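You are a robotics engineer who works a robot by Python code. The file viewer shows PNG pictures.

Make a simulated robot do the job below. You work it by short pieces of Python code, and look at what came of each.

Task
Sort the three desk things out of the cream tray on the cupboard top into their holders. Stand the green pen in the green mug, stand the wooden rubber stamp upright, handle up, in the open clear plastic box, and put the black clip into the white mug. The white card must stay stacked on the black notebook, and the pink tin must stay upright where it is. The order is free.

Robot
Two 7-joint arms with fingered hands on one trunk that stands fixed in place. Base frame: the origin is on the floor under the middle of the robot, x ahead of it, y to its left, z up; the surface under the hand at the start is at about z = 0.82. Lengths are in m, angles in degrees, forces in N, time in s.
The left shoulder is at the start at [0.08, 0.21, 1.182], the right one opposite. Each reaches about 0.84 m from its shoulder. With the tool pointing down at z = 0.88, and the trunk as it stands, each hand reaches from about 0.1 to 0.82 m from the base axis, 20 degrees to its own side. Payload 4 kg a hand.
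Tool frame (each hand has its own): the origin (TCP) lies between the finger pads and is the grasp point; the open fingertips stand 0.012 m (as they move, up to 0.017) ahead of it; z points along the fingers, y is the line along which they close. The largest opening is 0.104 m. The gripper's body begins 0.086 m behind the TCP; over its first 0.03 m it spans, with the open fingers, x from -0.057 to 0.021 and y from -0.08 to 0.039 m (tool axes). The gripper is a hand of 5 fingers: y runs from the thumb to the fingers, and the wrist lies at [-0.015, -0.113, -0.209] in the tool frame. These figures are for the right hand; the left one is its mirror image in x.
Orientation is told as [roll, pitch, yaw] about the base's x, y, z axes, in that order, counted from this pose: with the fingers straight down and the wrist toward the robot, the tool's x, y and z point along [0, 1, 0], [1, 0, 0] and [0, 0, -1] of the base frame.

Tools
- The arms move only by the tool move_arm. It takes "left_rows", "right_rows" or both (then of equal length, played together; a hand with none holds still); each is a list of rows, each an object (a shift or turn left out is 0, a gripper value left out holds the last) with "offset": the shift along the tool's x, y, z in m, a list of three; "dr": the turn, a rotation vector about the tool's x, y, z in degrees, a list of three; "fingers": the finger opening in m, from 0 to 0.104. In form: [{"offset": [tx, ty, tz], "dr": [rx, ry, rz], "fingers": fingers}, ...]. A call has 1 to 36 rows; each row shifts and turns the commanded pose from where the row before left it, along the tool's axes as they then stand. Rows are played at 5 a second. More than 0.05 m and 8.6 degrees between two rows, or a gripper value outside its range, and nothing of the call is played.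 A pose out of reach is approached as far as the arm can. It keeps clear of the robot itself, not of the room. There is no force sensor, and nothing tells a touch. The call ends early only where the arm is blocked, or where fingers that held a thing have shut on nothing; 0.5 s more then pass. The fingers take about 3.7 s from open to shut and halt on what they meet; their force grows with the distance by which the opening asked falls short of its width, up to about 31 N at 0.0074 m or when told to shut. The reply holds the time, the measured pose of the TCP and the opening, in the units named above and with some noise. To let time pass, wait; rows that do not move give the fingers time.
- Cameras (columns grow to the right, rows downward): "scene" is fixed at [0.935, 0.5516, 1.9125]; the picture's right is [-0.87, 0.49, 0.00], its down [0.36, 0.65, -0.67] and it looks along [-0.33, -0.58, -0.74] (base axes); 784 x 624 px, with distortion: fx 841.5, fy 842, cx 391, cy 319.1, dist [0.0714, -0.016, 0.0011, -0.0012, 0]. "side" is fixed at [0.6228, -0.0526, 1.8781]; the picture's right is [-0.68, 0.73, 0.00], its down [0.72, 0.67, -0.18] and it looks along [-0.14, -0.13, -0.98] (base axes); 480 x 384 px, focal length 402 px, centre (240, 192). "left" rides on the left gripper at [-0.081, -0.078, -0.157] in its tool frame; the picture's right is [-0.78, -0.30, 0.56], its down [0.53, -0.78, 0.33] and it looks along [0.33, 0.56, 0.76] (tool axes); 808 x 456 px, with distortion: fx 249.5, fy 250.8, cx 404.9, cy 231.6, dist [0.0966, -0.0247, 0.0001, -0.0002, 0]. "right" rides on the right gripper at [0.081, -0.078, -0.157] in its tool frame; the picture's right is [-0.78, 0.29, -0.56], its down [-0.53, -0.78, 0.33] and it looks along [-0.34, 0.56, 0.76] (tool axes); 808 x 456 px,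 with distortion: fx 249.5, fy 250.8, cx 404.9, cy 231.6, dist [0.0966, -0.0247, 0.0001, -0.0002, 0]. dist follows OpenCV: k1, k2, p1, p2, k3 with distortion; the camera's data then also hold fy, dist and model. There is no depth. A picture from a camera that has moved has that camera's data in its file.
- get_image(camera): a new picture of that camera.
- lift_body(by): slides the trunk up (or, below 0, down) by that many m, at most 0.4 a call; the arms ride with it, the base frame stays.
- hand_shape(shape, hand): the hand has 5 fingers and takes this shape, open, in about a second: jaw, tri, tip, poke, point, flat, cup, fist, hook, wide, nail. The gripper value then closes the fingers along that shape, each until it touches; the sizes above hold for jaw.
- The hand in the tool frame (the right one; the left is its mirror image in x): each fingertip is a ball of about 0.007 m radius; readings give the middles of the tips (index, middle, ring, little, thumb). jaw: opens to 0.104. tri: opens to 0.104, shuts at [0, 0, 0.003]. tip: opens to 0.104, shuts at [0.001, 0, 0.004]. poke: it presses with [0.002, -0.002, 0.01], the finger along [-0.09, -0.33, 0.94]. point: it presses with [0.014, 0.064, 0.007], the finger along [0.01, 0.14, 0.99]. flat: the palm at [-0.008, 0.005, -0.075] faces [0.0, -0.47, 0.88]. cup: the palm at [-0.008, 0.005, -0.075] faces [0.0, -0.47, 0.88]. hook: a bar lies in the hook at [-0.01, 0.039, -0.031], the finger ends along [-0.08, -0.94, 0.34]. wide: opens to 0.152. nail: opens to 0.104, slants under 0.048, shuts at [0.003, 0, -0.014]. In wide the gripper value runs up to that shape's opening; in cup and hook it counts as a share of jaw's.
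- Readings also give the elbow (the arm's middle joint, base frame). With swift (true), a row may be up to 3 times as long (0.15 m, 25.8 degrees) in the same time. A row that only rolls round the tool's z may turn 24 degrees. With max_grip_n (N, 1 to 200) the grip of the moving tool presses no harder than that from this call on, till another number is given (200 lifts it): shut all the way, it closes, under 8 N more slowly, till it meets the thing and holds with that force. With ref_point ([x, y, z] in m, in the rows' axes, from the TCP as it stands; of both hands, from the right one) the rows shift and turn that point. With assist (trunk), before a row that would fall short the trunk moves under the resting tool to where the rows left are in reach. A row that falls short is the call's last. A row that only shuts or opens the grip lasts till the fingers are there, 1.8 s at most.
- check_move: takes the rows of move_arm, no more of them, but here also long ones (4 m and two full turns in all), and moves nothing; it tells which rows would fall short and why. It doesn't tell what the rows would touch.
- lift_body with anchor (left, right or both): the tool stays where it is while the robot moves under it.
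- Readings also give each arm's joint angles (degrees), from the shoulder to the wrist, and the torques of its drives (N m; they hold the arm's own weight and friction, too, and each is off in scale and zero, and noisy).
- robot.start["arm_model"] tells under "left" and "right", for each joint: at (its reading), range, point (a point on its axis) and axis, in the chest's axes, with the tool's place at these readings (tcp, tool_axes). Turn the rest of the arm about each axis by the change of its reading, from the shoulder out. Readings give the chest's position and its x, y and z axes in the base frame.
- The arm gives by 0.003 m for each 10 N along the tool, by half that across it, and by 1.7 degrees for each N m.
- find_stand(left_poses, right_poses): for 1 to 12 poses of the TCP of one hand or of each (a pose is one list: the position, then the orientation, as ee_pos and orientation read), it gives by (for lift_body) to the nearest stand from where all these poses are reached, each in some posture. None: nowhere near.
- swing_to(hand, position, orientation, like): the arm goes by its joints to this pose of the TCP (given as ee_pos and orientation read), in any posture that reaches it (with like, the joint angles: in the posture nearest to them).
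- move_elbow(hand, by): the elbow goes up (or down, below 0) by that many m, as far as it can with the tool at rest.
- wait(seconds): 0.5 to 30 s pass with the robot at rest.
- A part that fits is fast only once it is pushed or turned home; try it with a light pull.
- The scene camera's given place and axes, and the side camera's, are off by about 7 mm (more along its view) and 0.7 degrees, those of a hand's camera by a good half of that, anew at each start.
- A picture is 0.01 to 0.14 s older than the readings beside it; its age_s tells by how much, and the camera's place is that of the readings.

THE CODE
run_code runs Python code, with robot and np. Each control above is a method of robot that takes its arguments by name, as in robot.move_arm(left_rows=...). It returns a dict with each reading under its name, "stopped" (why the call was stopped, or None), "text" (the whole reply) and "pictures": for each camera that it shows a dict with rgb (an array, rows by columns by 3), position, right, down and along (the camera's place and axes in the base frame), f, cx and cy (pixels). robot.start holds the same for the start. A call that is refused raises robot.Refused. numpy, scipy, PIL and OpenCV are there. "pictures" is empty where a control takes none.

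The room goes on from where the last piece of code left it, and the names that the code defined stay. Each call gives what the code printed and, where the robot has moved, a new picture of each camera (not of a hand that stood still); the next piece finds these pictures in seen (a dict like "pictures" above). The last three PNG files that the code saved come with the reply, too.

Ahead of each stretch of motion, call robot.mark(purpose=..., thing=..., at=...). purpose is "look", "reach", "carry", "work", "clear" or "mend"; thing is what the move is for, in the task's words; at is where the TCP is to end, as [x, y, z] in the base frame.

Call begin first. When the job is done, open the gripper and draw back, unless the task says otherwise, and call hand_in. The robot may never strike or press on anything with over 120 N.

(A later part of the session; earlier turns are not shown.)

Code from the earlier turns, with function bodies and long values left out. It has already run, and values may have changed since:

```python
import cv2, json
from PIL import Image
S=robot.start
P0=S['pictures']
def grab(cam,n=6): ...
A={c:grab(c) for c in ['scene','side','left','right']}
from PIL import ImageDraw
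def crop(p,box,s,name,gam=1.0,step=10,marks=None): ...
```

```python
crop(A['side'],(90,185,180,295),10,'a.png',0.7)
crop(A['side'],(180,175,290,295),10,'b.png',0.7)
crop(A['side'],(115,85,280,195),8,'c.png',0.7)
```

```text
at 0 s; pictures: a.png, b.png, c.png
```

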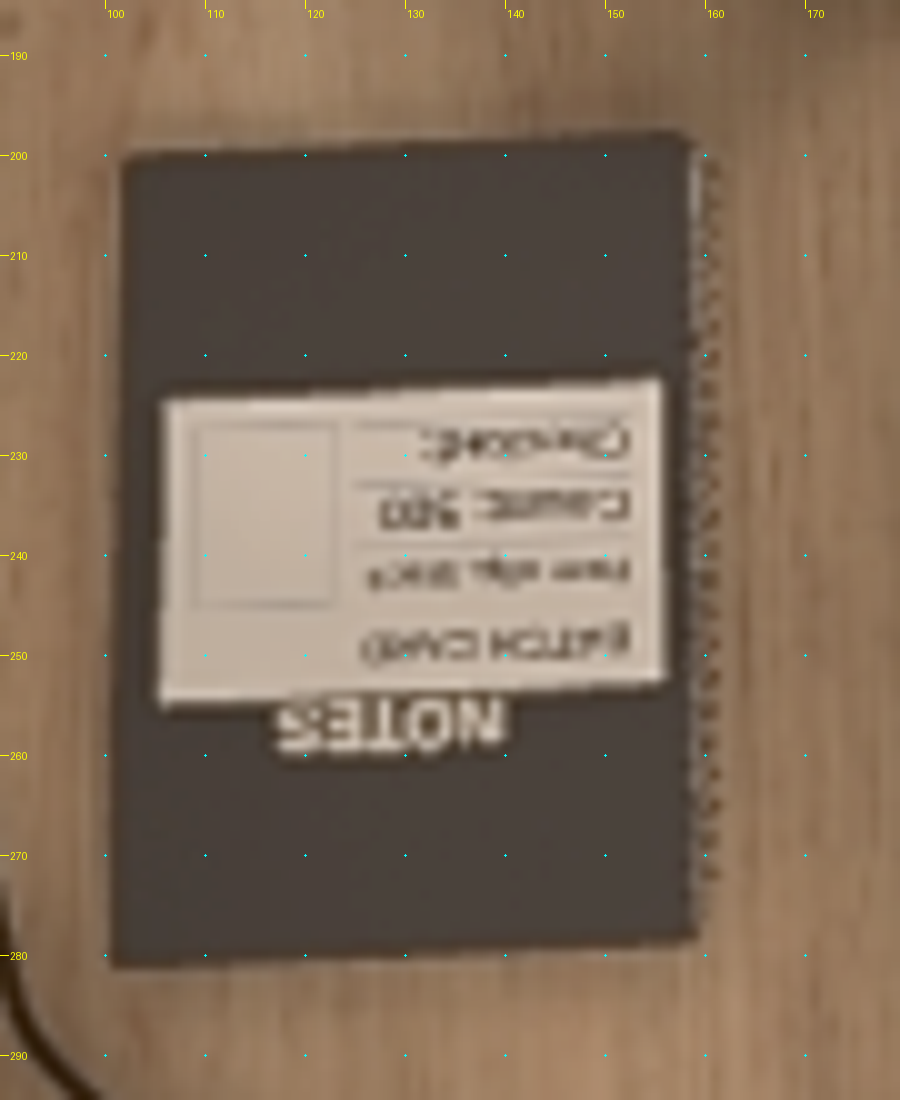

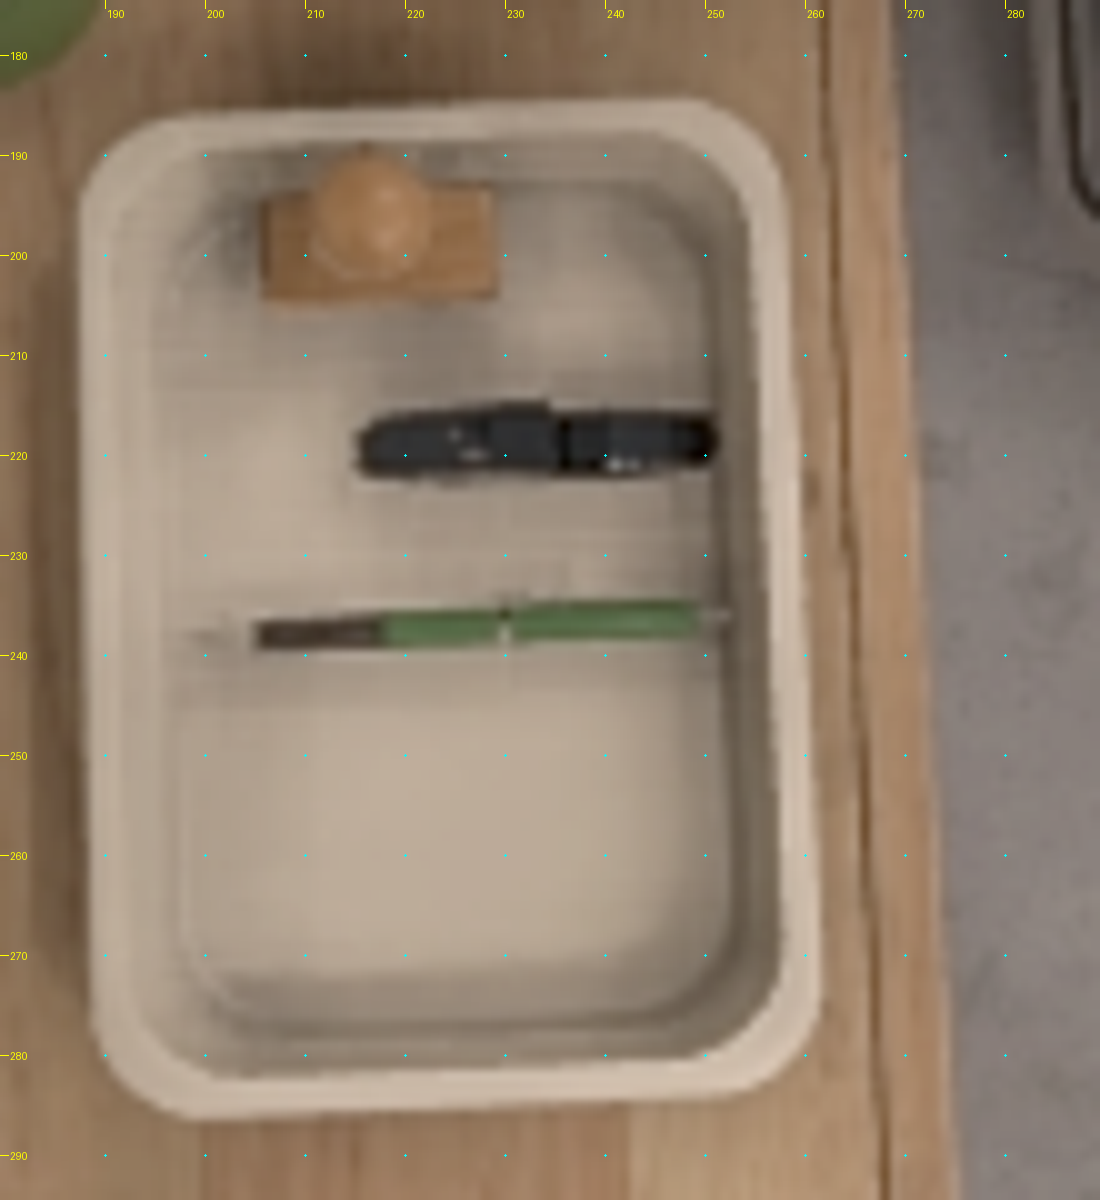

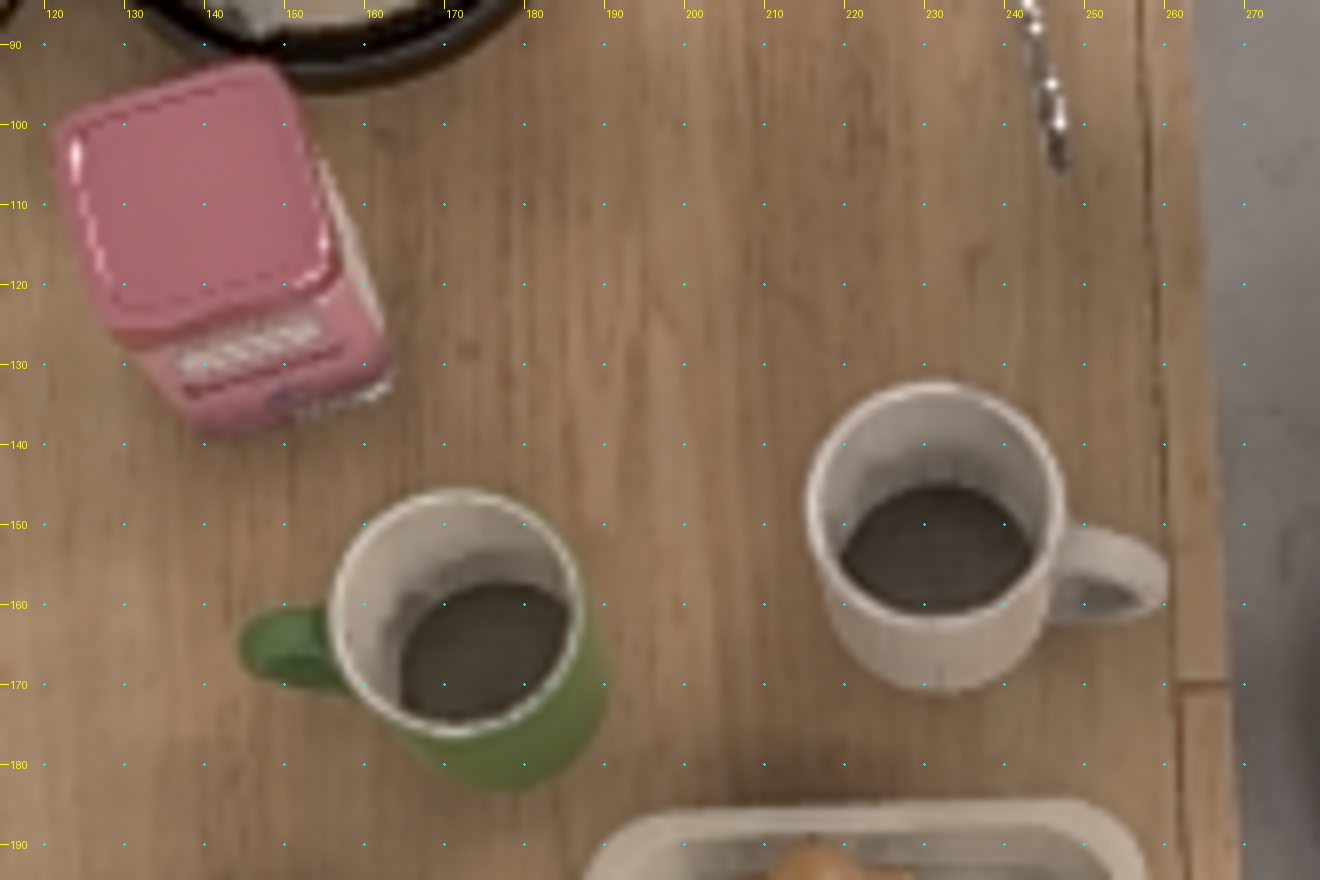

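```python
from scipy.spatial.transform import Rotation as Rot
from scipy.optimize import least_squares
np.set_printoptions(precision=4,suppress=True,linewidth=160)
def camRt(p,c=None):
    R=np.array([p['right'],p['down'],p['along']],float).T
    U,_,Vt=np.linalg.svd(R); R=U@Vt
    t=np.array(p['position'],float)
    if c is not None:
        t=t+R@c[:3]; R=R@Rot.from_rotvec(c[3:6]).as_matrix()
    return R,t
def Kd(p):
    return np.array([[p['f'],0,p['cx']],[0,p.get('fy',p['f']),p['cy']],[0,0,1.]]),np.array(p.get('dist',np.zeros(5)),float)
def proj(p,X,c=None):
    R,t=camRt(p,c); K,d=Kd(p)
    Y=(np.atleast_2d(X)-t)@R
    x=Y[:,0]/Y[:,2];y=Y[:,1]/Y[:,2];r2=x*x+y*y
    k=1+d[0]*r2+d[1]*r2**2+d[4]*r2**3
    xd=x*k+2*d[2]*x*y+d[3]*(r2+2*x*x); yd=y*k+d[2]*(r2+2*y*y)+2*d[3]*x*y
    return np.stack([K[0,0]*xd+K[0,2],K[1,1]*yd+K[1,2]],1)
def ray(p,uv,c=None):
    R,t=camRt(p,c); K,d=Kd(p)
    n=cv2.undistortPointsIter(np.array(uv,float).reshape(1,1,2),K,d,None,None,(3,100,1e-9)).ravel()
    v=R@np.array([n[0],n[1],1]); return t,v/np.linalg.norm(v)
def onz(p,uv,z,c=None):
    t,v=ray(p,uv,c); return t+v*(z-t[2])/v[2]
def tri(obs):
    M=np.zeros((3,3));b=np.zeros(3)
    for p,uv,c in obs:
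        t,v=ray(p,uv,c); Q=np.eye(3)-np.outer(v,v); M+=Q;b+=Q@t
    return np.linalg.solve(M,b)
cams=['scene','right','left','side']
pts={
'c1':[(242.7,403.7),(293.3,155.2),(620,109.8),(156.2,252.6)],
'c2':[(260.6,365.9),(304.2,188.0),(694.3,100.5),(155.7,222.2)],
'c3':[(186.6,349.5),(357,184.8),(711.2,24.4),(105.6,224.4)],
'c4':[(165.6,386.2),(347,156.6),(639.6,41.2),(105.3,255.2)],
'p1':[(326.6,406.6),(227.3,170.5),(628,182.9),(205,238)],
'p2':[(346.8,411.2),(204.3,170.8),(622.6,203),(217.7,237.5)],
'p3':[(366.2,416),(179.7,171),(617.3,223.2),(230,237)],
'p4':[(398,423),(135.3,171),(609.3,256.5),(249.4,236.3)],
'knob':[(366.3,340.5),(216.3,209.6),(758.3,192.3),(216.6,196)],
'stain':[(421,413.5),None,(638.5,285),(260.7,223)],
'knot':[None,(316,310.5),None,(173,128)],
'n3':[(195.5,319.7),(368,207.3),(782.5,4.3),(101.6,200)],
'n4':[None,(342.3,135.2),(591.6,48.8),(100.5,281.4)],
}
for k,v in pts.items():
    X=tri([(A[c],uv,None) for c,uv in zip(cams,v) if uv]); print(k,X,[np.round(proj(A[c],X)[0]-uv,1) for c,uv in zip(cams,v) if uv])
def BA():
    names=list(pts)
    X0=np.array([tri([(A[c],uv,None) for c,uv in zip(cams,pts[k]) if uv]) for k in names])
    def res(x):
        C=x[:24].reshape(4,6); X=x[24:].reshape(-1,3); r=[]
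        for i,c in enumerate(cams):
            s=1 if c in('scene','side') else 0.55
            r+=list(C[i,:3]/(np.array([.004,.004,.006])*s))+list(C[i,3:]/(np.radians(.45)*s))
            for j,k in enumerate(names):
                if pts[k][i]: r+=list((proj(A[c],X[j],C[i])[0]-pts[k][i])/0.4)
        return np.array(r)
    s=least_squares(res,np.r_[np.zeros(24),X0.ravel()],loss='soft_l1',f_scale=2)
    C=s.x[:24].reshape(4,6); X=s.x[24:].reshape(-1,3)
    return {c:C[i] for i,c in enumerate(cams)},dict(zip(names,X))
CC,XX=BA()
for c in cams: print(c,CC[c][:3],np.degrees(CC[c][3:]))
for k,v in pts.items(): print(k,XX[k],[np.round(proj(A[c],XX[k],CC[c])[0]-uv,1) for c,uv in zip(cams,v) if uv])
```

```text
c1 [ 0.742  -0.2344  0.8321] [array([10.6,  5.6]), array([5.3, 1.6]), array([ 0.8, -7.5]), array([0.5, 0.9])]
c2 [ 0.6876 -0.2915  0.8298] [array([10.,  6.]), array([5.3, 0.8]), array([ 2.8, -8.3]), array([0.4, 0.9])]
c3 [ 0.782  -0.3851  0.827 ] [array([8.8, 6.7]), array([3.5, 1.4]), array([ 2.4, -8.9]), array([-0.1,  1.1])]
c4 [ 0.8368 -0.3275  0.8291] [array([9.5, 6.7]), array([3.5, 1.8]), array([ 0.7, -8.2]), array([0. , 0.9])]
p1 [ 0.6285 -0.1685  0.8297] [array([10.4,  4.4]), array([6.7, 0.5]), array([ 2.1, -7.1]), array([0.7, 0.5])]
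p2 [ 0.6049 -0.1453  0.8306] [array([10.3,  4. ]), array([7.2, 0. ]), array([ 2.3, -6.7]), array([0.7, 0.4])]
p3 [ 0.5823 -0.1228  0.831 ] [array([10.5,  3.6]), array([ 7.8, -0.3]), array([ 2.4, -6.5]), array([0.7, 0.3])]
p4 [ 0.5463 -0.0871  0.833 ] [array([10.2,  3. ]), array([ 8.4, -0.7]), array([ 2.5, -6.6]), array([0.8, 0.1])]
knob [ 0.5323 -0.2137  0.887 ] [array([10.2,  4.9]), array([ 7.8, -0.7]), array([  5.7, -10.3]), array([0.6, 0.2])]
stain [ 0.504  -0.0922  0.8236] [array([8.8, 2.7]), array([ 3. , -8.4]), array([-1.1,  0.5])]
knot [ 0.4678 -0.4396  0.8205] [array([ 3.1, -0.1]), array([2. , 0.8])]
n3 [ 0.7443 -0.4403  0.826 ] [array([9.5, 6.9]), array([4.3, 1.5]), array([-0. , -8.6]), array([-0.1,  1. ])]
n4 [ 0.8878 -0.2844  0.8238] [array([1.5, 2.1]), array([-0.7, -2.9]), array([2.7, 1.2])]
scene [0.002  0.0025 0.0005] [-0.4704  0.8158  0.0372]
right [0.0012 0.0002 0.0054] [-0.3137  0.054   0.0407]
left [-0.0014  0.0002 -0.0036] [ 0.1386 -0.1125 -0.1937]
side [ 0.0015 -0.0001  0.003 ] [-0.1468  0.2765 -0.0286]
c1 [ 0.7385 -0.2308  0.8271] [array([ 0.4, -0.1]), array([0.3, 0.4]), array([-0.3, -0.2]), array([-0. ,  0.1])]
c2 [ 0.6837 -0.2872  0.8258] [array([0. , 0.1]), array([ 0.2, -0.3]), array([0.2, 0.1]), array([0. , 0.2])]
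c3 [ 0.7761 -0.3789  0.8258] [array([-0.4,  0.2]), array([-0.8, -0.2]), array([ 0.4, -0. ]), array([0.2, 0.2])]
c4 [ 0.8313 -0.3228  0.8267] [array([-0. ,  0.1]), array([-0.6,  0.3]), array([-0.1, -0.4]), array([-0. , -0.1])]
p1 [ 0.6257 -0.1648  0.8216] [array([ 0., -0.]), array([0.1, 0. ]), array([-0.,  0.]), array([0.1, 0. ])]
p2 [ 0.6023 -0.1415  0.8215] [array([-0.1, -0. ]), array([ 0.1, -0.2]), array([0.1, 0.2]), array([ 0.1, -0. ])]
p3 [ 0.5798 -0.1188  0.8209] [array([ 0., -0.]), array([ 0.2, -0.2]), array([0.1, 0.2]), array([0. , 0.1])]
p4 [ 0.5435 -0.0828  0.821 ] [array([-0.2,  0.1]), array([-0.2,  0.1]), array([ 0.1, -0.1]), array([ 0.1, -0.1])]
knob [ 0.5287 -0.2104  0.879 ] [array([-0. ,  0.2]), array([-0. , -0.1]), array([-0. , -0.1]), array([ 0.1, -0.4])]
stain [ 0.4984 -0.0862  0.8112] [array([ 0.2, -0.1]), array([-0.1,  0.1]), array([-0.8,  0.1])]
knot [ 0.4665 -0.4392  0.8145] [array([0., 0.]), array([0.1, 0. ])]
n3 [ 0.738  -0.4347  0.8254] [array([ 0.3, -0.4]), array([0.5, 0.5]), array([-0.6,  0. ]), array([-0. , -0.3])]
n4 [ 0.8866 -0.2844  0.8237] [array([-0.1, -0.1]), array([0.1, 0. ]), array([-0.1,  0.1])]
at 0 s; pictures: none, as the robot has not moved
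```

```python
R0=np.array([[0,1,0],[1,0,0],[0,0,-1.]]).T
def o2R(o): return Rot.from_euler('xyz',o,degrees=True).as_matrix()@R0
def R2o(R): return Rot.from_matrix(R@R0.T).as_euler('xyz',degrees=True)
def tips(st,h):
    return np.array(st[h+'_ee_pos'])+np.array(st[h+'_fingertips'])@o2R(st[h+'_orientation']).T
crop(A['scene'],(420,300,560,440),7,'a.png',0.7,marks=proj(A['scene'],tips(S,'left'),CC['scene']))
crop(A['scene'],(280,0,420,140),7,'b.png',0.7,marks=proj(A['scene'],tips(S,'right'),CC['scene']))
crop(A['left'],(330,180,480,400),5,'c.png',0.7,marks=proj(A['left'],tips(S,'left'),CC['left']))
```

```text
at 0 s; pictures: a.png, b.png, c.png
```

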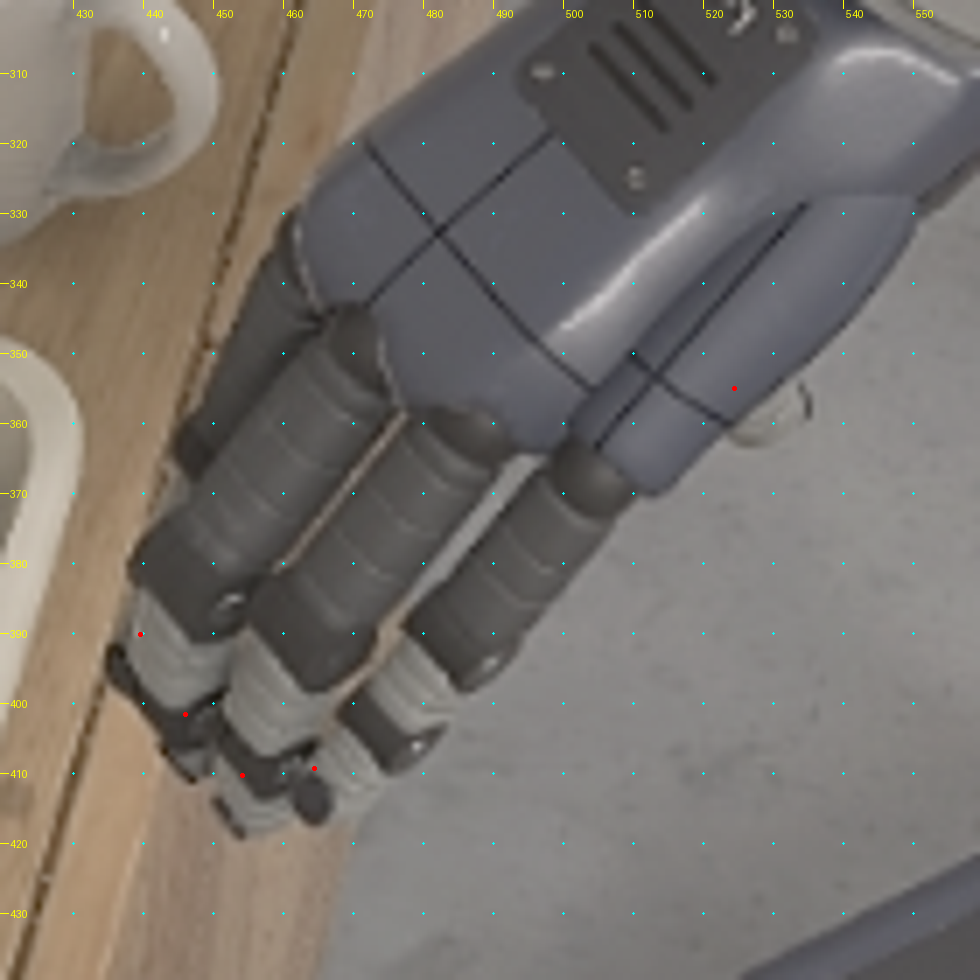

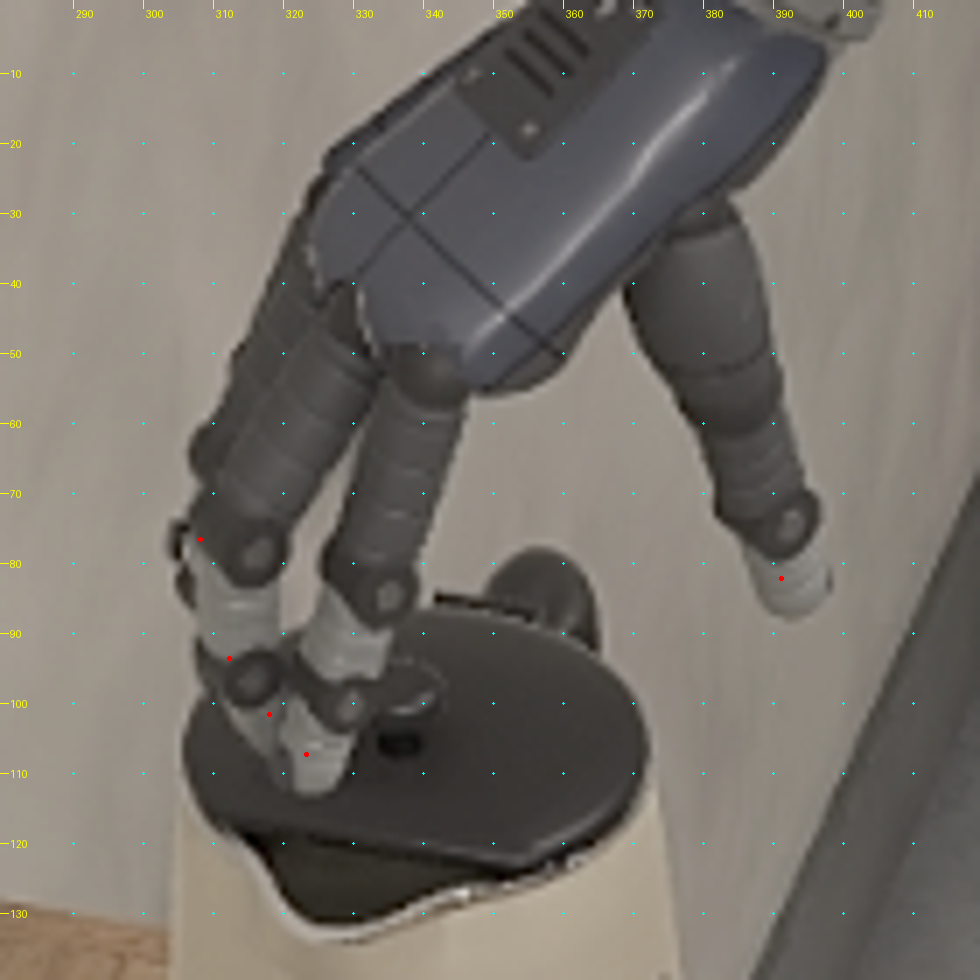

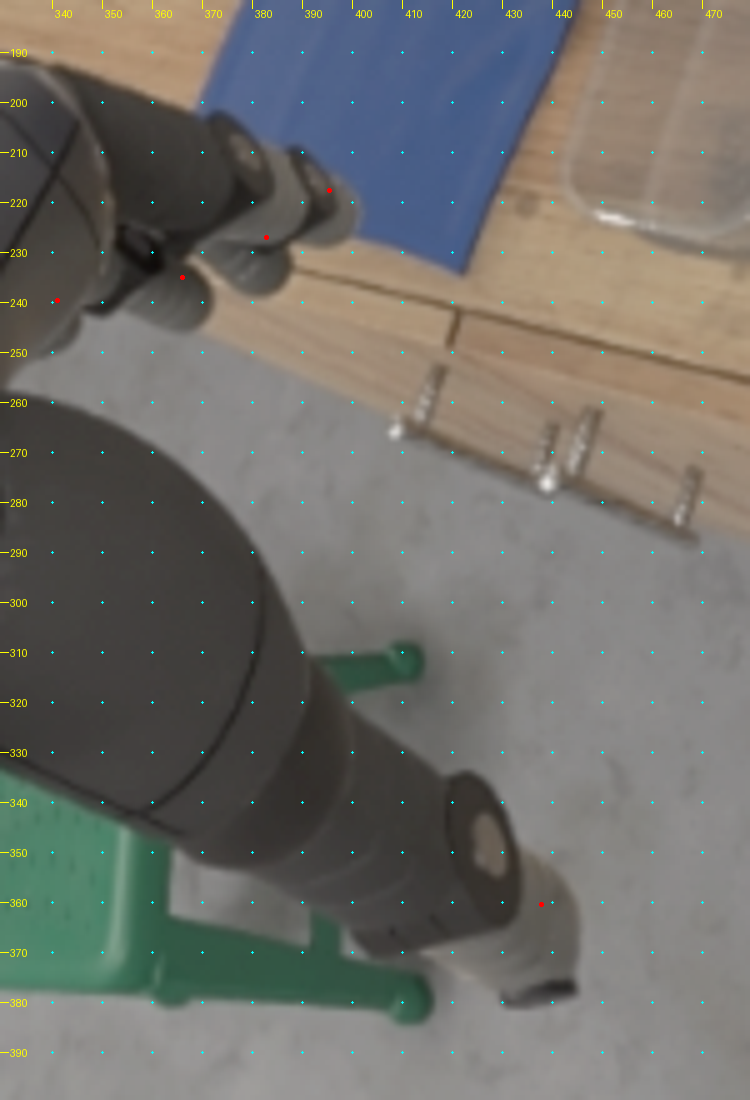

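```python
crop(A['scene'],(265,185,465,345),7,'a.png',0.7)
crop(A['scene'],(230,440,420,585),7,'b.png',0.7)
crop(A['side'],(175,295,275,360),11,'c.png',0.7)
```

```text
at 0 s; pictures: a.png, b.png, c.png
```

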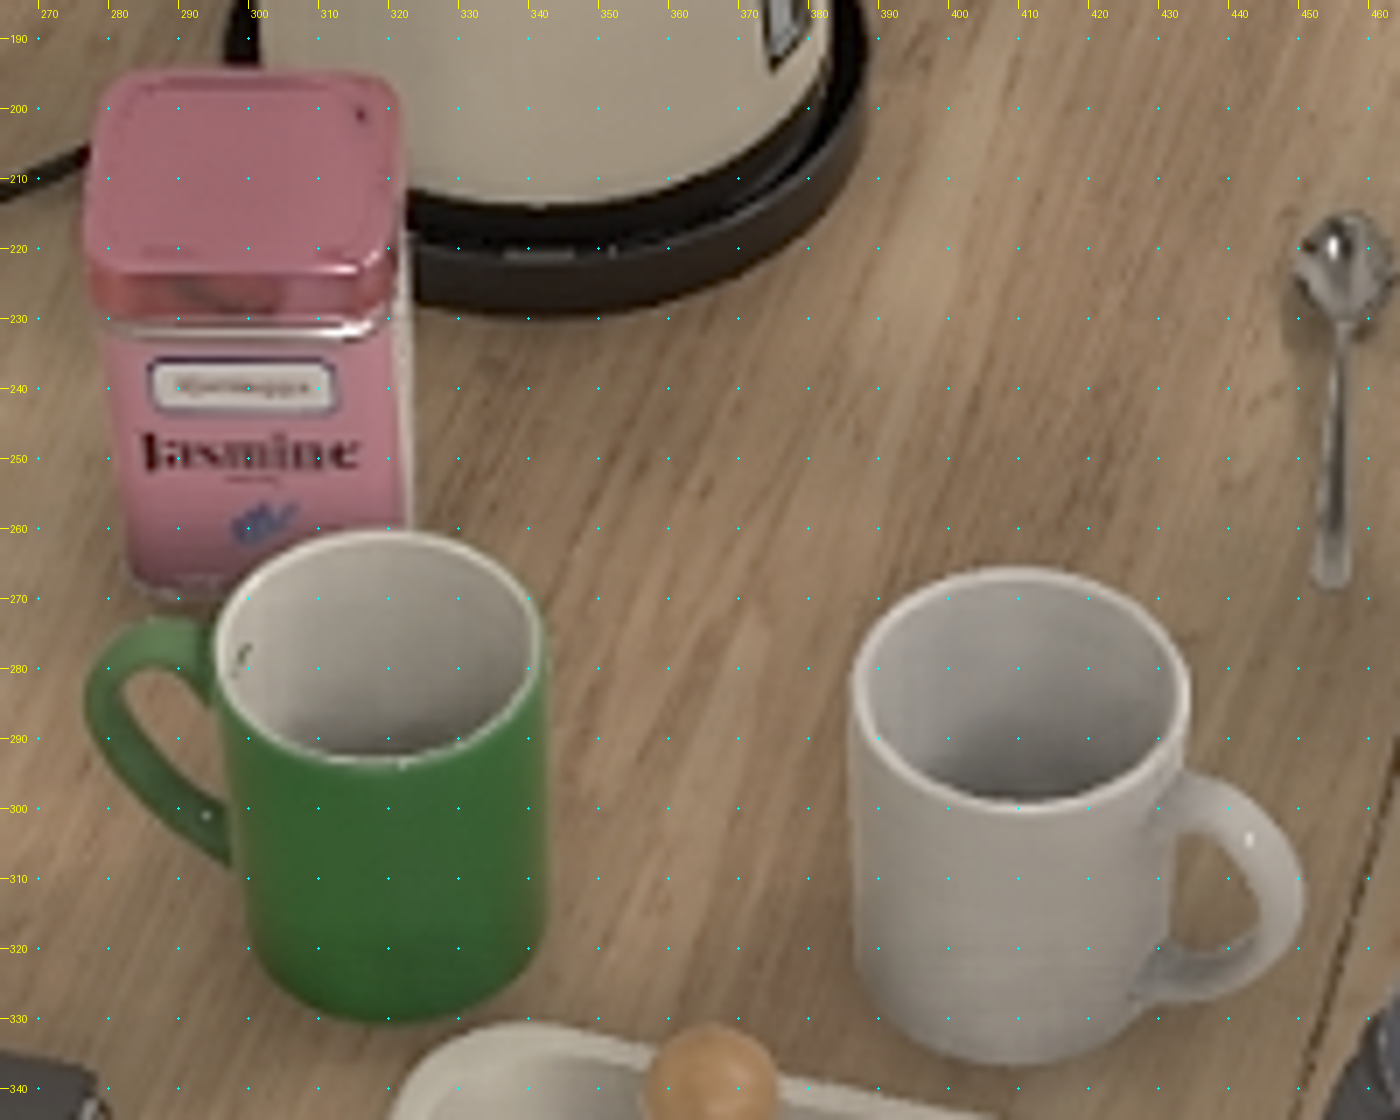

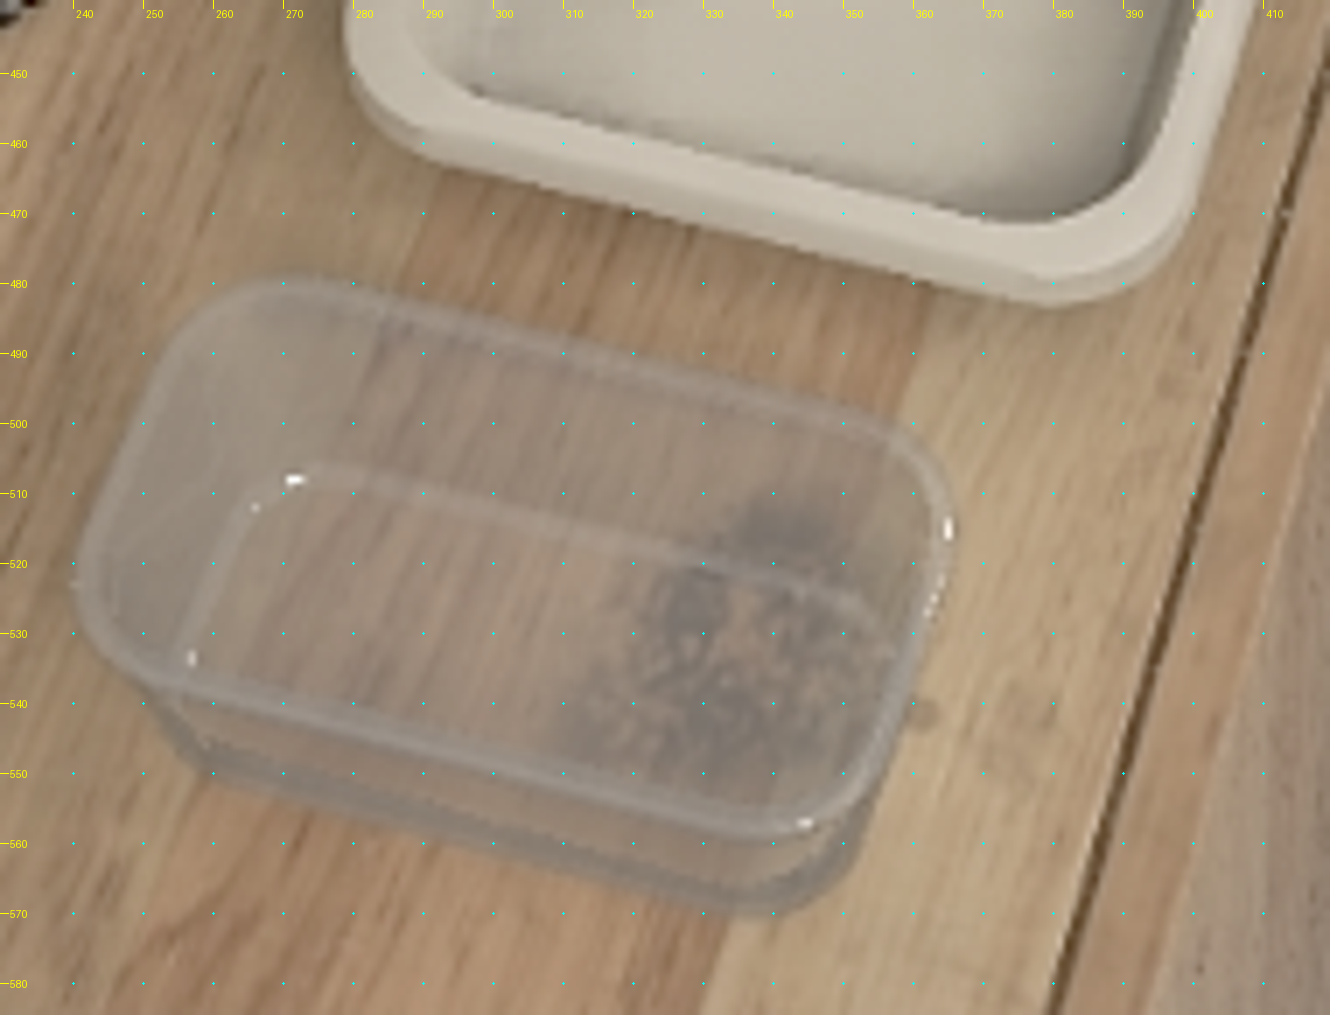

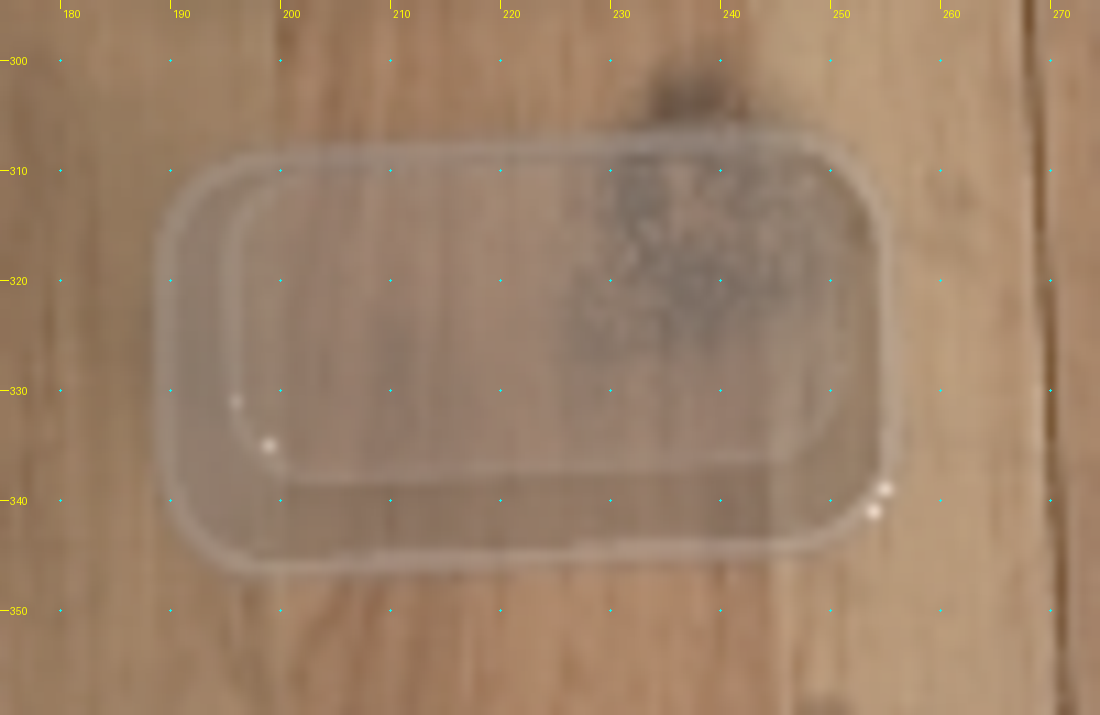

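```python
pts['stain2']=[(362,541.5),None,(434.5,220.5),None]
pts['spoonend']=[(454.7,268.3),None,None,(247,106.3)]
pts['blot']=[(328.5,526.5),None,None,(232.7,312)]
known=[('scene',tips(S,'right')[4],(392.5,82.5)),('scene',tips(S,'right')[0],(324.3,108))]
def BA():
    names=list(pts)
    X0=np.array([tri([(A[c],uv,None) for c,uv in zip(cams,pts[k]) if uv]) for k in names])
    ix={k:j for j,k in enumerate(names)}
    def res(x):
        C=x[:24].reshape(4,6); X=x[24:].reshape(-1,3); r=[]
        for i,c in enumerate(cams):
            s=1 if c in('scene','side') else 0.55
            r+=list(C[i,:3]/(np.array([.004,.004,.006])*s))+list(C[i,3:]/(np.radians(.45)*s))
            for j,k in enumerate(names):
                if pts[k][i]: r+=list((proj(A[c],X[j],C[i])[0]-pts[k][i])/0.4)
        for c,Y,uv in known: r+=list((proj(A[c],Y,C[cams.index(c)])[0]-uv)/1.0)
        for grp,sg in [(['c1','c2','c3','c4'],.0003),(['stain','stain2','knot','blot'],.0003),(['n3','n4'],.0005)]:
            z=np.array([X[ix[k],2] for k in grp]); r+=list((z-z.mean())/sg)
        return np.array(r)
    s=least_squares(res,np.r_[np.zeros(24),X0.ravel()],loss='soft_l1',f_scale=2)
    C=s.x[:24].reshape(4,6); X=s.x[24:].reshape(-1,3)
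    cov=np.linalg.inv(s.jac.T@s.jac); print('sd p3',np.sqrt(np.diag(cov))[24+3*ix['p3']:27+3*ix['p3']])
    return {c:C[i] for i,c in enumerate(cams)},dict(zip(names,X))
CC,XX=BA()
for c in cams: print(c,CC[c][:3],np.degrees(CC[c][3:]))
U=np.array([1,1,0])/2**.5; W=np.array([1,-1,0])/2**.5; Z=np.array([0,0,1.])
def uw(X): X=np.array(X); return np.stack([X@U,X@W,X@Z],-1)
def xyz(u,w,z): return u*U+w*W+z*Z
for k,v in pts.items(): print(k,XX[k],uw(XX[k]),[np.round(proj(A[c],XX[k],CC[c])[0]-uv,1) for c,uv in zip(cams,v) if uv])
def fitcirc(d):
    def res(x): return [np.linalg.norm(onz(A[c],uv,x[2],CC[c])[:2]-x[:2])-x[3] for c in d for uv in d[c]]
    c0=np.mean([onz(A['side'],uv,.91,CC['side']) for uv in d['side']],0)
    s=least_squares(res,np.r_[c0,.04]); return s.x,np.abs(s.fun).max()
G=fitcirc({'scene':[(296,276),(319,260.8),(341.7,276),(319,293.7),(302,288),(336,287.5)],'side':[(156,161),(171.5,146),(187,160),(171.3,176)],'right':[(283,240),(304,220.7),(330,243),(307,262.5)]})
Wm=fitcirc({'scene':[(387,283),(410,266.3),(433.5,283),(411,300)],'side':[(216,147.5),(231,132.8),(246.7,147.5),(231,162.3)],'right':[(153.3,292),(200,256),(233.7,281),(188,315.3)]})
print('green',G,uw(G[0][:3]),'white',Wm,uw(Wm[0][:3]))
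def fitrr(d,x0):
    def res(x):
        u,w,z,a,b,r,th=x; o=[]
        for c in d:
            for uv in d[c]:
                q=uw(onz(A[c],uv,z,CC[c]))[:2]-[u,w]; q=np.array([[np.cos(th),np.sin(th)],[-np.sin(th),np.cos(th)]])@q
                q=np.abs(q)-[a-r,b-r]; o.append(np.linalg.norm(np.maximum(q,0))+min(q.max(),0)-r)
        return o
    s=least_squares(res,x0); return s.x,np.abs(s.fun).max()
BX=fitrr({'scene':[(310,488),(340,495.7),(361,505),(362,527),(357,543),(350,554.5),(320,554),(280,543.5),(244,531),(246,505),(258,484.5)],'side':[(210,308.3),(235,307.5),(252.3,310.3),(255,325),(253,341.5),(235,344.4),(210,345.8),(192,343),(189.3,328),(192,311.7)]},[.56,.5,.87,.045,.08,.02,0])
print('box',BX)
TR=fitrr({'scene':[(380,342.3),(400,347),(420,355.5),(420,376),(410,406.5),(400,440),(390,465.5),(360,468),(320,458),(292,449),(332,337.7)],'side':[(230,188),(251.7,190.7),(255.3,220),(257,260),(255.5,276.5),(230,281.3),(210,282),(195,278.5),(192.5,240),(194,192.5)],'right':[(110,150),(120,200),(133,232),(180,234.5),(230,226.5)],'left':[(788.5,170),(783,230),(770,279),(700,278),(600,261.5)]},[.33,.5,.87,.12,.08,.02,0])
print('tray inner rim',TR)
```

```text
sd p3 [0.0017 0.0018 0.0035]
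scene [0.0007 0.0022 0.0026] [-0.4061  0.8513 -0.1433]
right [ 0.0012 -0.0006  0.0053] [-0.2505  0.06    0.0142]
left [-0.0007  0.0014 -0.001 ] [ 0.2215  0.0855 -0.508 ]
side [-0.0004  0.0005  0.0002] [-0.089   0.4106 -0.0657]
c1 [ 0.7381 -0.2306  0.8287] [0.3589 0.6849 0.8287] [array([0.4, 0.2]), array([0.3, 0.7]), array([-0.3, -0.2]), array([-0.1,  0. ])]
c2 [ 0.6835 -0.2863  0.8286] [0.2808 0.6858 0.8286] [array([0.2, 0.1]), array([ 0.2, -0.4]), array([ 0.2, -0. ]), array([0.1, 0.3])]
c3 [ 0.7758 -0.3777  0.8286] [0.2815 0.8156 0.8286] [array([-0.4,  0. ]), array([-0.8, -0.3]), array([ 0.4, -0.1]), array([0.3, 0.3])]
c4 [ 0.8309 -0.3221  0.8287] [0.3598 0.8153 0.8287] [array([-0.1,  0.2]), array([-0.5,  0.4]), array([-0.1, -0.3]), array([ 0.1, -0.2])]
p1 [ 0.6254 -0.1648  0.8243] [0.3257 0.5587 0.8243] [array([ 0.1, -0. ]), array([0.1, 0.1]), array([-0.1, -0.1]), array([-0.1, -0.1])]
p2 [ 0.602  -0.1416  0.8244] [0.3256 0.5258 0.8244] [array([-0., -0.]), array([ 0.1, -0.1]), array([-0. ,  0.2]), array([-0.1, -0.2])]
p3 [ 0.5795 -0.119   0.8238] [0.3256 0.4939 0.8238] [array([ 0.1, -0.1]), array([ 0.1, -0.1]), array([-0.1,  0.2]), array([-0.2, -0.1])]
p4 [ 0.5434 -0.0833  0.8241] [0.3253 0.4431 0.8241] [array([-0.2,  0. ]), array([-0.2,  0.1]), array([-0.1, -0. ]), array([-0.2, -0.3])]
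knob [ 0.5291 -0.2099  0.8812] [0.2257 0.5226 0.8812] [array([0.1, 0.7]), array([-0. , -0.2]), array([ 0.2, -0.1]), array([-0. , -0.2])]
stain [ 0.4986 -0.0856  0.8212] [0.292  0.4131 0.8212] [array([ 0.7, -2.1]), array([-0.5, -0.1]), array([-0.7, -0.1])]
knot [ 0.4665 -0.4372  0.8213] [0.0207 0.639  0.8213] [array([ 0.1, -0.1]), array([ 0.1, -0.1])]
n3 [ 0.7382 -0.434   0.8273] [0.2151 0.8289 0.8273] [array([ 0.1, -0.3]), array([0.7, 0.6]), array([-0.4,  0.3]), array([-0.1, -0.1])]
n4 [ 0.8853 -0.2833  0.8269] [0.4256 0.8263 0.8269] [array([-0.2, -0.2]), array([ 0. , -0.3]), array([ 0.2, -0. ])]
stain2 [0.6862 0.0625 0.8216] [0.5294 0.441  0.8216] [array([-0.6,  0.7]), array([38.7, 12.1])]
spoonend [ 0.2796 -0.3315  0.8175] [-0.0366  0.4321  0.8175] [array([-0.2,  0. ]), array([ 0.3, -0.1])]
blot [0.7147 0.0178 0.8212] [0.518  0.4928 0.8212] [array([-0. , -0.5]), array([0.3, 1.2])]
green (array([ 0.5436, -0.3474,  0.9121,  0.0381]), np.float64(0.0015266824477773305)) [0.1388 0.63   0.9121] white (array([ 0.418 , -0.2623,  0.9116,  0.0383]), np.float64(0.000277036471353069)) [0.1101 0.481  0.9116]
box (array([0.5414, 0.5185, 0.8752, 0.0433, 0.0798, 0.0244, 0.0026]), np.float64(0.0017828609001474954))
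tray inner rim (array([ 0.3196,  0.5077,  0.8566,  0.1175,  0.0809,  0.0266, -0.0036]), np.float64(0.0026348009054748475))
at 0 s; pictures: none, as the robot has not moved
```

```python
pts['stain2']=[(362,541.5),None,(478,234),None]
pts['stain3']=[None,None,(434.5,220.5),(249.3,359.5)]
CC,XX=BA()
for c in cams: print(c,CC[c][:3],np.degrees(CC[c][3:]))
for k,v in pts.items(): print(k,XX[k],uw(XX[k]),[np.round(proj(A[c],XX[k],CC[c])[0]-uv,1) for c,uv in zip(cams,v) if uv])
def ortho(p,c,z,ur=(-0.05,0.65),wr=(0.36,0.86),res=0.001):
    us=np.arange(ur[1],ur[0],-res); ws=np.arange(wr[1],wr[0],-res)
    uu,ww=np.meshgrid(us,ws)
    X=uu.reshape(-1,1)*U+ww.reshape(-1,1)*W+z*Z
    m=proj(p,X,c).reshape(uu.shape+(2,)).astype(np.float32)
    R,t=camRt(p,c);Y=(X-t)@R; bad=((Y[:,2]<=0)|(np.hypot(Y[:,0],Y[:,1])>1.9*Y[:,2])).reshape(uu.shape); m[bad]=-10
    return cv2.remap(p['rgb'],m[...,0],m[...,1],cv2.INTER_CUBIC)
o=[ortho(A[c],CC[c],0.816) for c in cams]
Image.fromarray(np.vstack([np.hstack(o[:2]),np.hstack(o[2:])])).save('a.png')
```

```text
sd p3 [0.0017 0.0019 0.0035]
scene [0.0033 0.0019 0.001 ] [-0.468  0.707 -0.043]
right [ 0.0021 -0.0001  0.0048] [-0.3323  0.0897  0.0863]
left [-0.001  -0.0003 -0.0031] [ 0.2023 -0.0986 -0.2462]
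side [ 0.0004 -0.0009 -0.0001] [-0.1824  0.3091 -0.0507]
c1 [ 0.7394 -0.2316  0.8269] [0.3591 0.6866 0.8269] [array([0.2, 0.1]), array([0.3, 0.7]), array([-0.3, -0. ]), array([-0.1,  0. ])]
c2 [ 0.6845 -0.2876  0.8267] [0.2807 0.6874 0.8267] [array([0.2, 0. ]), array([ 0.2, -0.4]), array([0.2, 0. ]), array([0.1, 0.2])]
c3 [ 0.777  -0.3794  0.8267] [0.2812 0.8177 0.8267] [array([-0.3, -0. ]), array([-0.9, -0.4]), array([ 0.3, -0.1]), array([0.2, 0.2])]
c4 [ 0.8324 -0.3236  0.8268] [0.3597 0.8174 0.8268] [array([-0.2,  0.1]), array([-0.6,  0.4]), array([-0.1, -0.3]), array([ 0. , -0.2])]
p1 [ 0.6264 -0.1653  0.8225] [0.326  0.5599 0.8225] [array([ 0.1, -0. ]), array([0.1, 0. ]), array([-0.1,  0. ]), array([-0., -0.])]
p2 [ 0.603  -0.142   0.8225] [0.326  0.5268 0.8225] [array([-0.1, -0. ]), array([ 0.1, -0.2]), array([0. , 0.2]), array([-0.1, -0.1])]
p3 [ 0.5805 -0.1193  0.8219] [0.3261 0.4948 0.8219] [array([ 0.1, -0. ]), array([ 0.2, -0.2]), array([0. , 0.3]), array([-0.1,  0. ])]
p4 [ 0.5442 -0.0833  0.8222] [0.3259 0.4437 0.8222] [array([-0.2,  0.1]), array([-0.2,  0. ]), array([ 0. , -0.1]), array([-0. , -0.1])]
knob [ 0.5295 -0.2108  0.8797] [0.2254 0.5234 0.8797] [array([0.2, 0.3]), array([ 0.1, -0.1]), array([ 0.1, -0.1]), array([ 0. , -0.2])]
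stain [ 0.4993 -0.0868  0.8125] [0.2917 0.4144 0.8125] [array([ 0.2, -0.1]), array([-0.1,  0.2]), array([-1. ,  0.1])]
knot [ 0.4671 -0.4405  0.8125] [0.0188 0.6418 0.8125] [array([0.1, 0.2]), array([0. , 0.3])]
n3 [ 0.7393 -0.436   0.8251] [0.2144 0.831  0.8251] [array([ 0.2, -0.4]), array([0.6, 0.6]), array([-0.6,  0.1]), array([-0.1, -0.3])]
n4 [ 0.8874 -0.285   0.8248] [0.4259 0.829  0.8248] [array([-0.2, -0.2]), array([ 0.1, -0.1]), array([ 0., -0.])]
stain2 [0.6844 0.0584 0.8125] [0.5252 0.4426 0.8125] [array([-0.1, -0.2]), array([-0.2,  0.2])]
spoonend [ 0.2797 -0.3328  0.8143] [-0.0376  0.4331  0.8143] [array([-0.2,  0. ]), array([ 0.3, -0.1])]
blot [0.7149 0.0152 0.8125] [0.5163 0.4947 0.8125] [array([0. , 0.1]), array([-0.1, -0.1])]
stain3 [0.7699 0.1252 0.8144] [0.633  0.4559 0.8144] [array([ 0.5, -0.3]), array([0.6, 0.3])]
at 0 s; pictures: a.png
```

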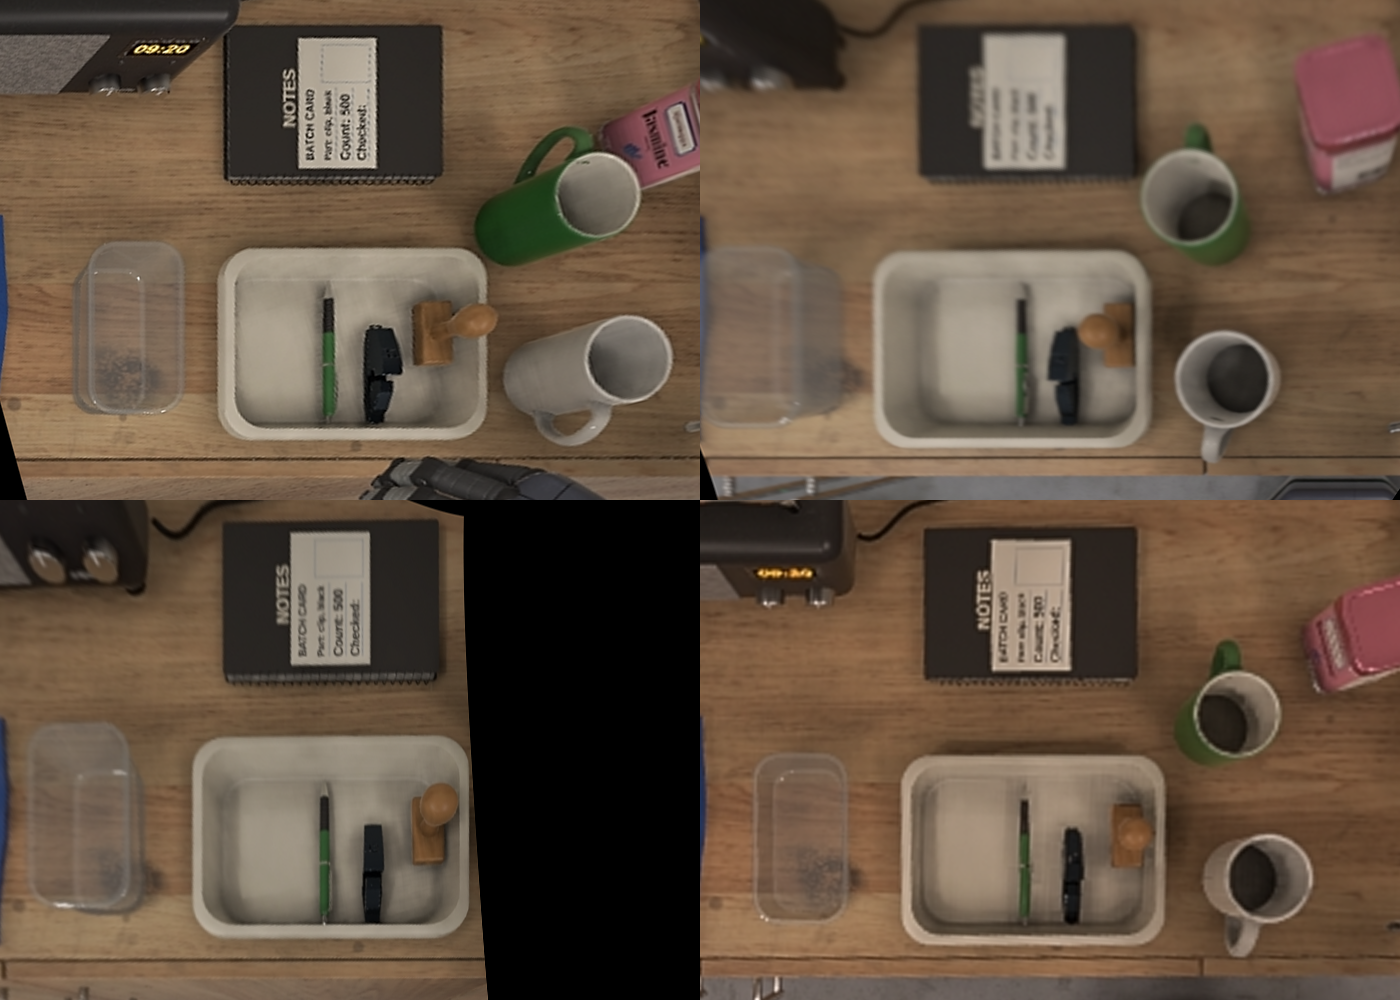

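```python
from scipy.spatial.transform import Slerp, RotationSpline
from scipy.interpolate import PchipInterpolator, CubicSpline
CMD={h:[np.array(S[h+'_ee_pos'],float),o2R(S[h+'_orientation']),0.104] for h in('left','right')}
def ang(Ra,Rb): return np.degrees(Rot.from_matrix(Ra.T@Rb).magnitude())
def plan(h,wps,v=0.04,wv=7.5,ease=True,start=None):
    p0,Ra,f0=start or CMD[h]
    Ps=[p0];Rs=[Ra];Fs=[f0]
    for w in wps:
        Ps.append(np.array(w[0],float));Rs.append(Rs[-1] if w[1] is None else w[1]);Fs.append(Fs[-1] if len(w)<3 or w[2] is None else w[2])
    T=np.r_[0,np.cumsum([max(np.linalg.norm(Ps[i+1]-Ps[i])/v,ang(Rs[i],Rs[i+1])/wv,abs(Fs[i+1]-Fs[i])/0.006,1e-3) for i in range(len(Ps)-1)])]
    fp=PchipInterpolator(T,np.array(Ps)); ff=lambda t:np.interp(t,T,Fs)
    rv=np.array([Rot.from_matrix(R@Rs[0].T).as_rotvec() for R in Rs]); fr=PchipInterpolator(T,rv)
    n=max(1,int(np.ceil(T[-1]))+(2 if ease else 0))
    while True:
        wt=np.array([min(1,(i+1)/3,(n-i)/3) for i in range(n)]) if ease else np.ones(n)
        ts=np.r_[0,np.cumsum(wt)]/wt.sum()*T[-1]
        P=fp(ts);RR=[Rot.from_rotvec(r).as_matrix()@Rs[0] for r in fr(ts)];F=ff(ts)
        rows=[]
        for i in range(n):
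            r={'offset':(RR[i].T@(P[i+1]-P[i])).tolist(),'dr':Rot.from_matrix(RR[i].T@RR[i+1]).as_rotvec(degrees=True).tolist()}
            if abs(F[i+1]-F[i])>1e-9: r['fingers']=float(np.clip(F[i+1],0,0.104))
            rows.append(r)
        if max(np.linalg.norm(r['offset']) for r in rows)<=min(0.0495,v*1.25) and max(np.linalg.norm(r['dr']) for r in rows)<=8.5: break
        n+=1
    return rows,[P[-1],RR[-1],Fs[-1]],list(zip(P,RR))
ST=S
def rep(r,h):
    print('t',r['time'],'stopped',r['stopped']); p=np.array(r[h+'_ee_pos'])
    print(h,'uwz',uw(p),'err',uw(p-CMD[h][0]),'ori',r[h+'_orientation'],'aerr %.2f'%ang(o2R(r[h+'_orientation']),CMD[h][1]),'open',r[h+'_opening'])
    print(' q',r[h+'_joint angles'],'tq',r[h+'_joint torques'],'elbow',uw(r[h+'_elbow'])); print(' tips',r[h+'_fingertips'])
def go(h,wps,v=0.04,wv=7.5,ease=True,**kw):
    global ST
    rows,end,_=plan(h,wps,v,wv,ease)
    assert len(rows)<=36,len(rows)
    r=robot.move_arm(**{h+'_rows':rows},**kw); CMD[h]=end; ST=r; rep(r,h)
    if r['stopped']: print(r['text'])
    return r
def chk(h,wps):
    p,R,_=CMD[h]; rows=[]
    for w in wps:
        R2=R if w[1] is None else w[1]
        rows.append({'offset':(R.T@(w[0]-p)).tolist(),'dr':Rot.from_matrix(R.T@R2).as_rotvec(degrees=True).tolist()}); p,R=w[0],R2
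    r=robot.check_move(**{h+'_rows':rows}); return r
for pitch in(0,-10,-15):
    Rs_=o2R([0,pitch,-45])
    r=chk('left',[(xyz(.2254,.5234,.96),Rs_),(xyz(.2254,.5234,.882),None),(xyz(.2254,.5234,.98),None),(xyz(.541,.515,.98),None),(xyz(.541,.515,.88),None)])
    print(pitch,uw(Rs_[:,2]),r)
```

```text
0 [ 0.  0. -1.] {'stopped': None, 'text': 'left hand would fall short: row 4, 5 (row 4: joint 4 at its end (1 is at the shoulder); short by 0.009 m and 0.0 degrees; no clear posture reaches the last pose from here; it does with the tool turned by [0.0, -30.0, 0.0] degrees about the base axes; with assist the robot looks for a place from which the rows are in reach)\nleft fingertips at the last pose, as now bent (base frame): [[0.783, -0.026, 0.878], [0.796, -0.015, 0.877], [0.808, -0.003, 0.881], [0.817, 0.009, 0.9], [0.705, 0.061, 0.879]]', 'left hand would fall short': 'row 4, 5 (row 4: joint 4 at its end (1 is at the shoulder); short by 0.009 m and 0.0 degrees; no clear posture reaches the last pose from here; it does with the tool turned by [0.0, -30.0, 0.0] degrees about the base axes; with assist the robot looks for a place from which the rows are in reach)', 'left fingertips at the last pose, as now bent (base frame)': [[0.783, -0.026, 0.878], [0.796, -0.015, 0.877], [0.808, -0.003, 0.881], [0.817, 0.009, 0.9], [0.705, 0.061, 0.879]], 'pictures': {}}
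-10 [-0.      0.1736 -0.9848] {'stopped': None, 'text': 'every row is in reach\nleft fingertips at the last pose, as now bent (base frame): [[0.783, -0.026, 0.888], [0.796, -0.015, 0.887], [0.808, -0.003, 0.891], [0.814, 0.012, 0.909], [0.705, 0.06, 0.868]]', 'every row is in reach': '', 'left fingertips at the last pose, as now bent (base frame)': [[0.783, -0.026, 0.888], [0.796, -0.015, 0.887], [0.808, -0.003, 0.891], [0.814, 0.012, 0.909], [0.705, 0.06, 0.868]], 'pictures': {}}
-15 [-0.      0.2588 -0.9659] {'stopped': None, 'text': 'every row is in reach\nleft fingertips at the last pose, as now bent (base frame): [[0.782, -0.025, 0.893], [0.795, -0.014, 0.892], [0.807, -0.002, 0.896], [0.812, 0.014, 0.914], [0.706, 0.059, 0.863]]', 'every row is in reach': '', 'left fingertips at the last pose, as now bent (base frame)': [[0.782, -0.025, 0.893], [0.795, -0.014, 0.892], [0.807, -0.002, 0.896], [0.812, 0.014, 0.914], [0.706, 0.059, 0.863]], 'pictures': {}}
at 0 s; pictures: scene, side
```

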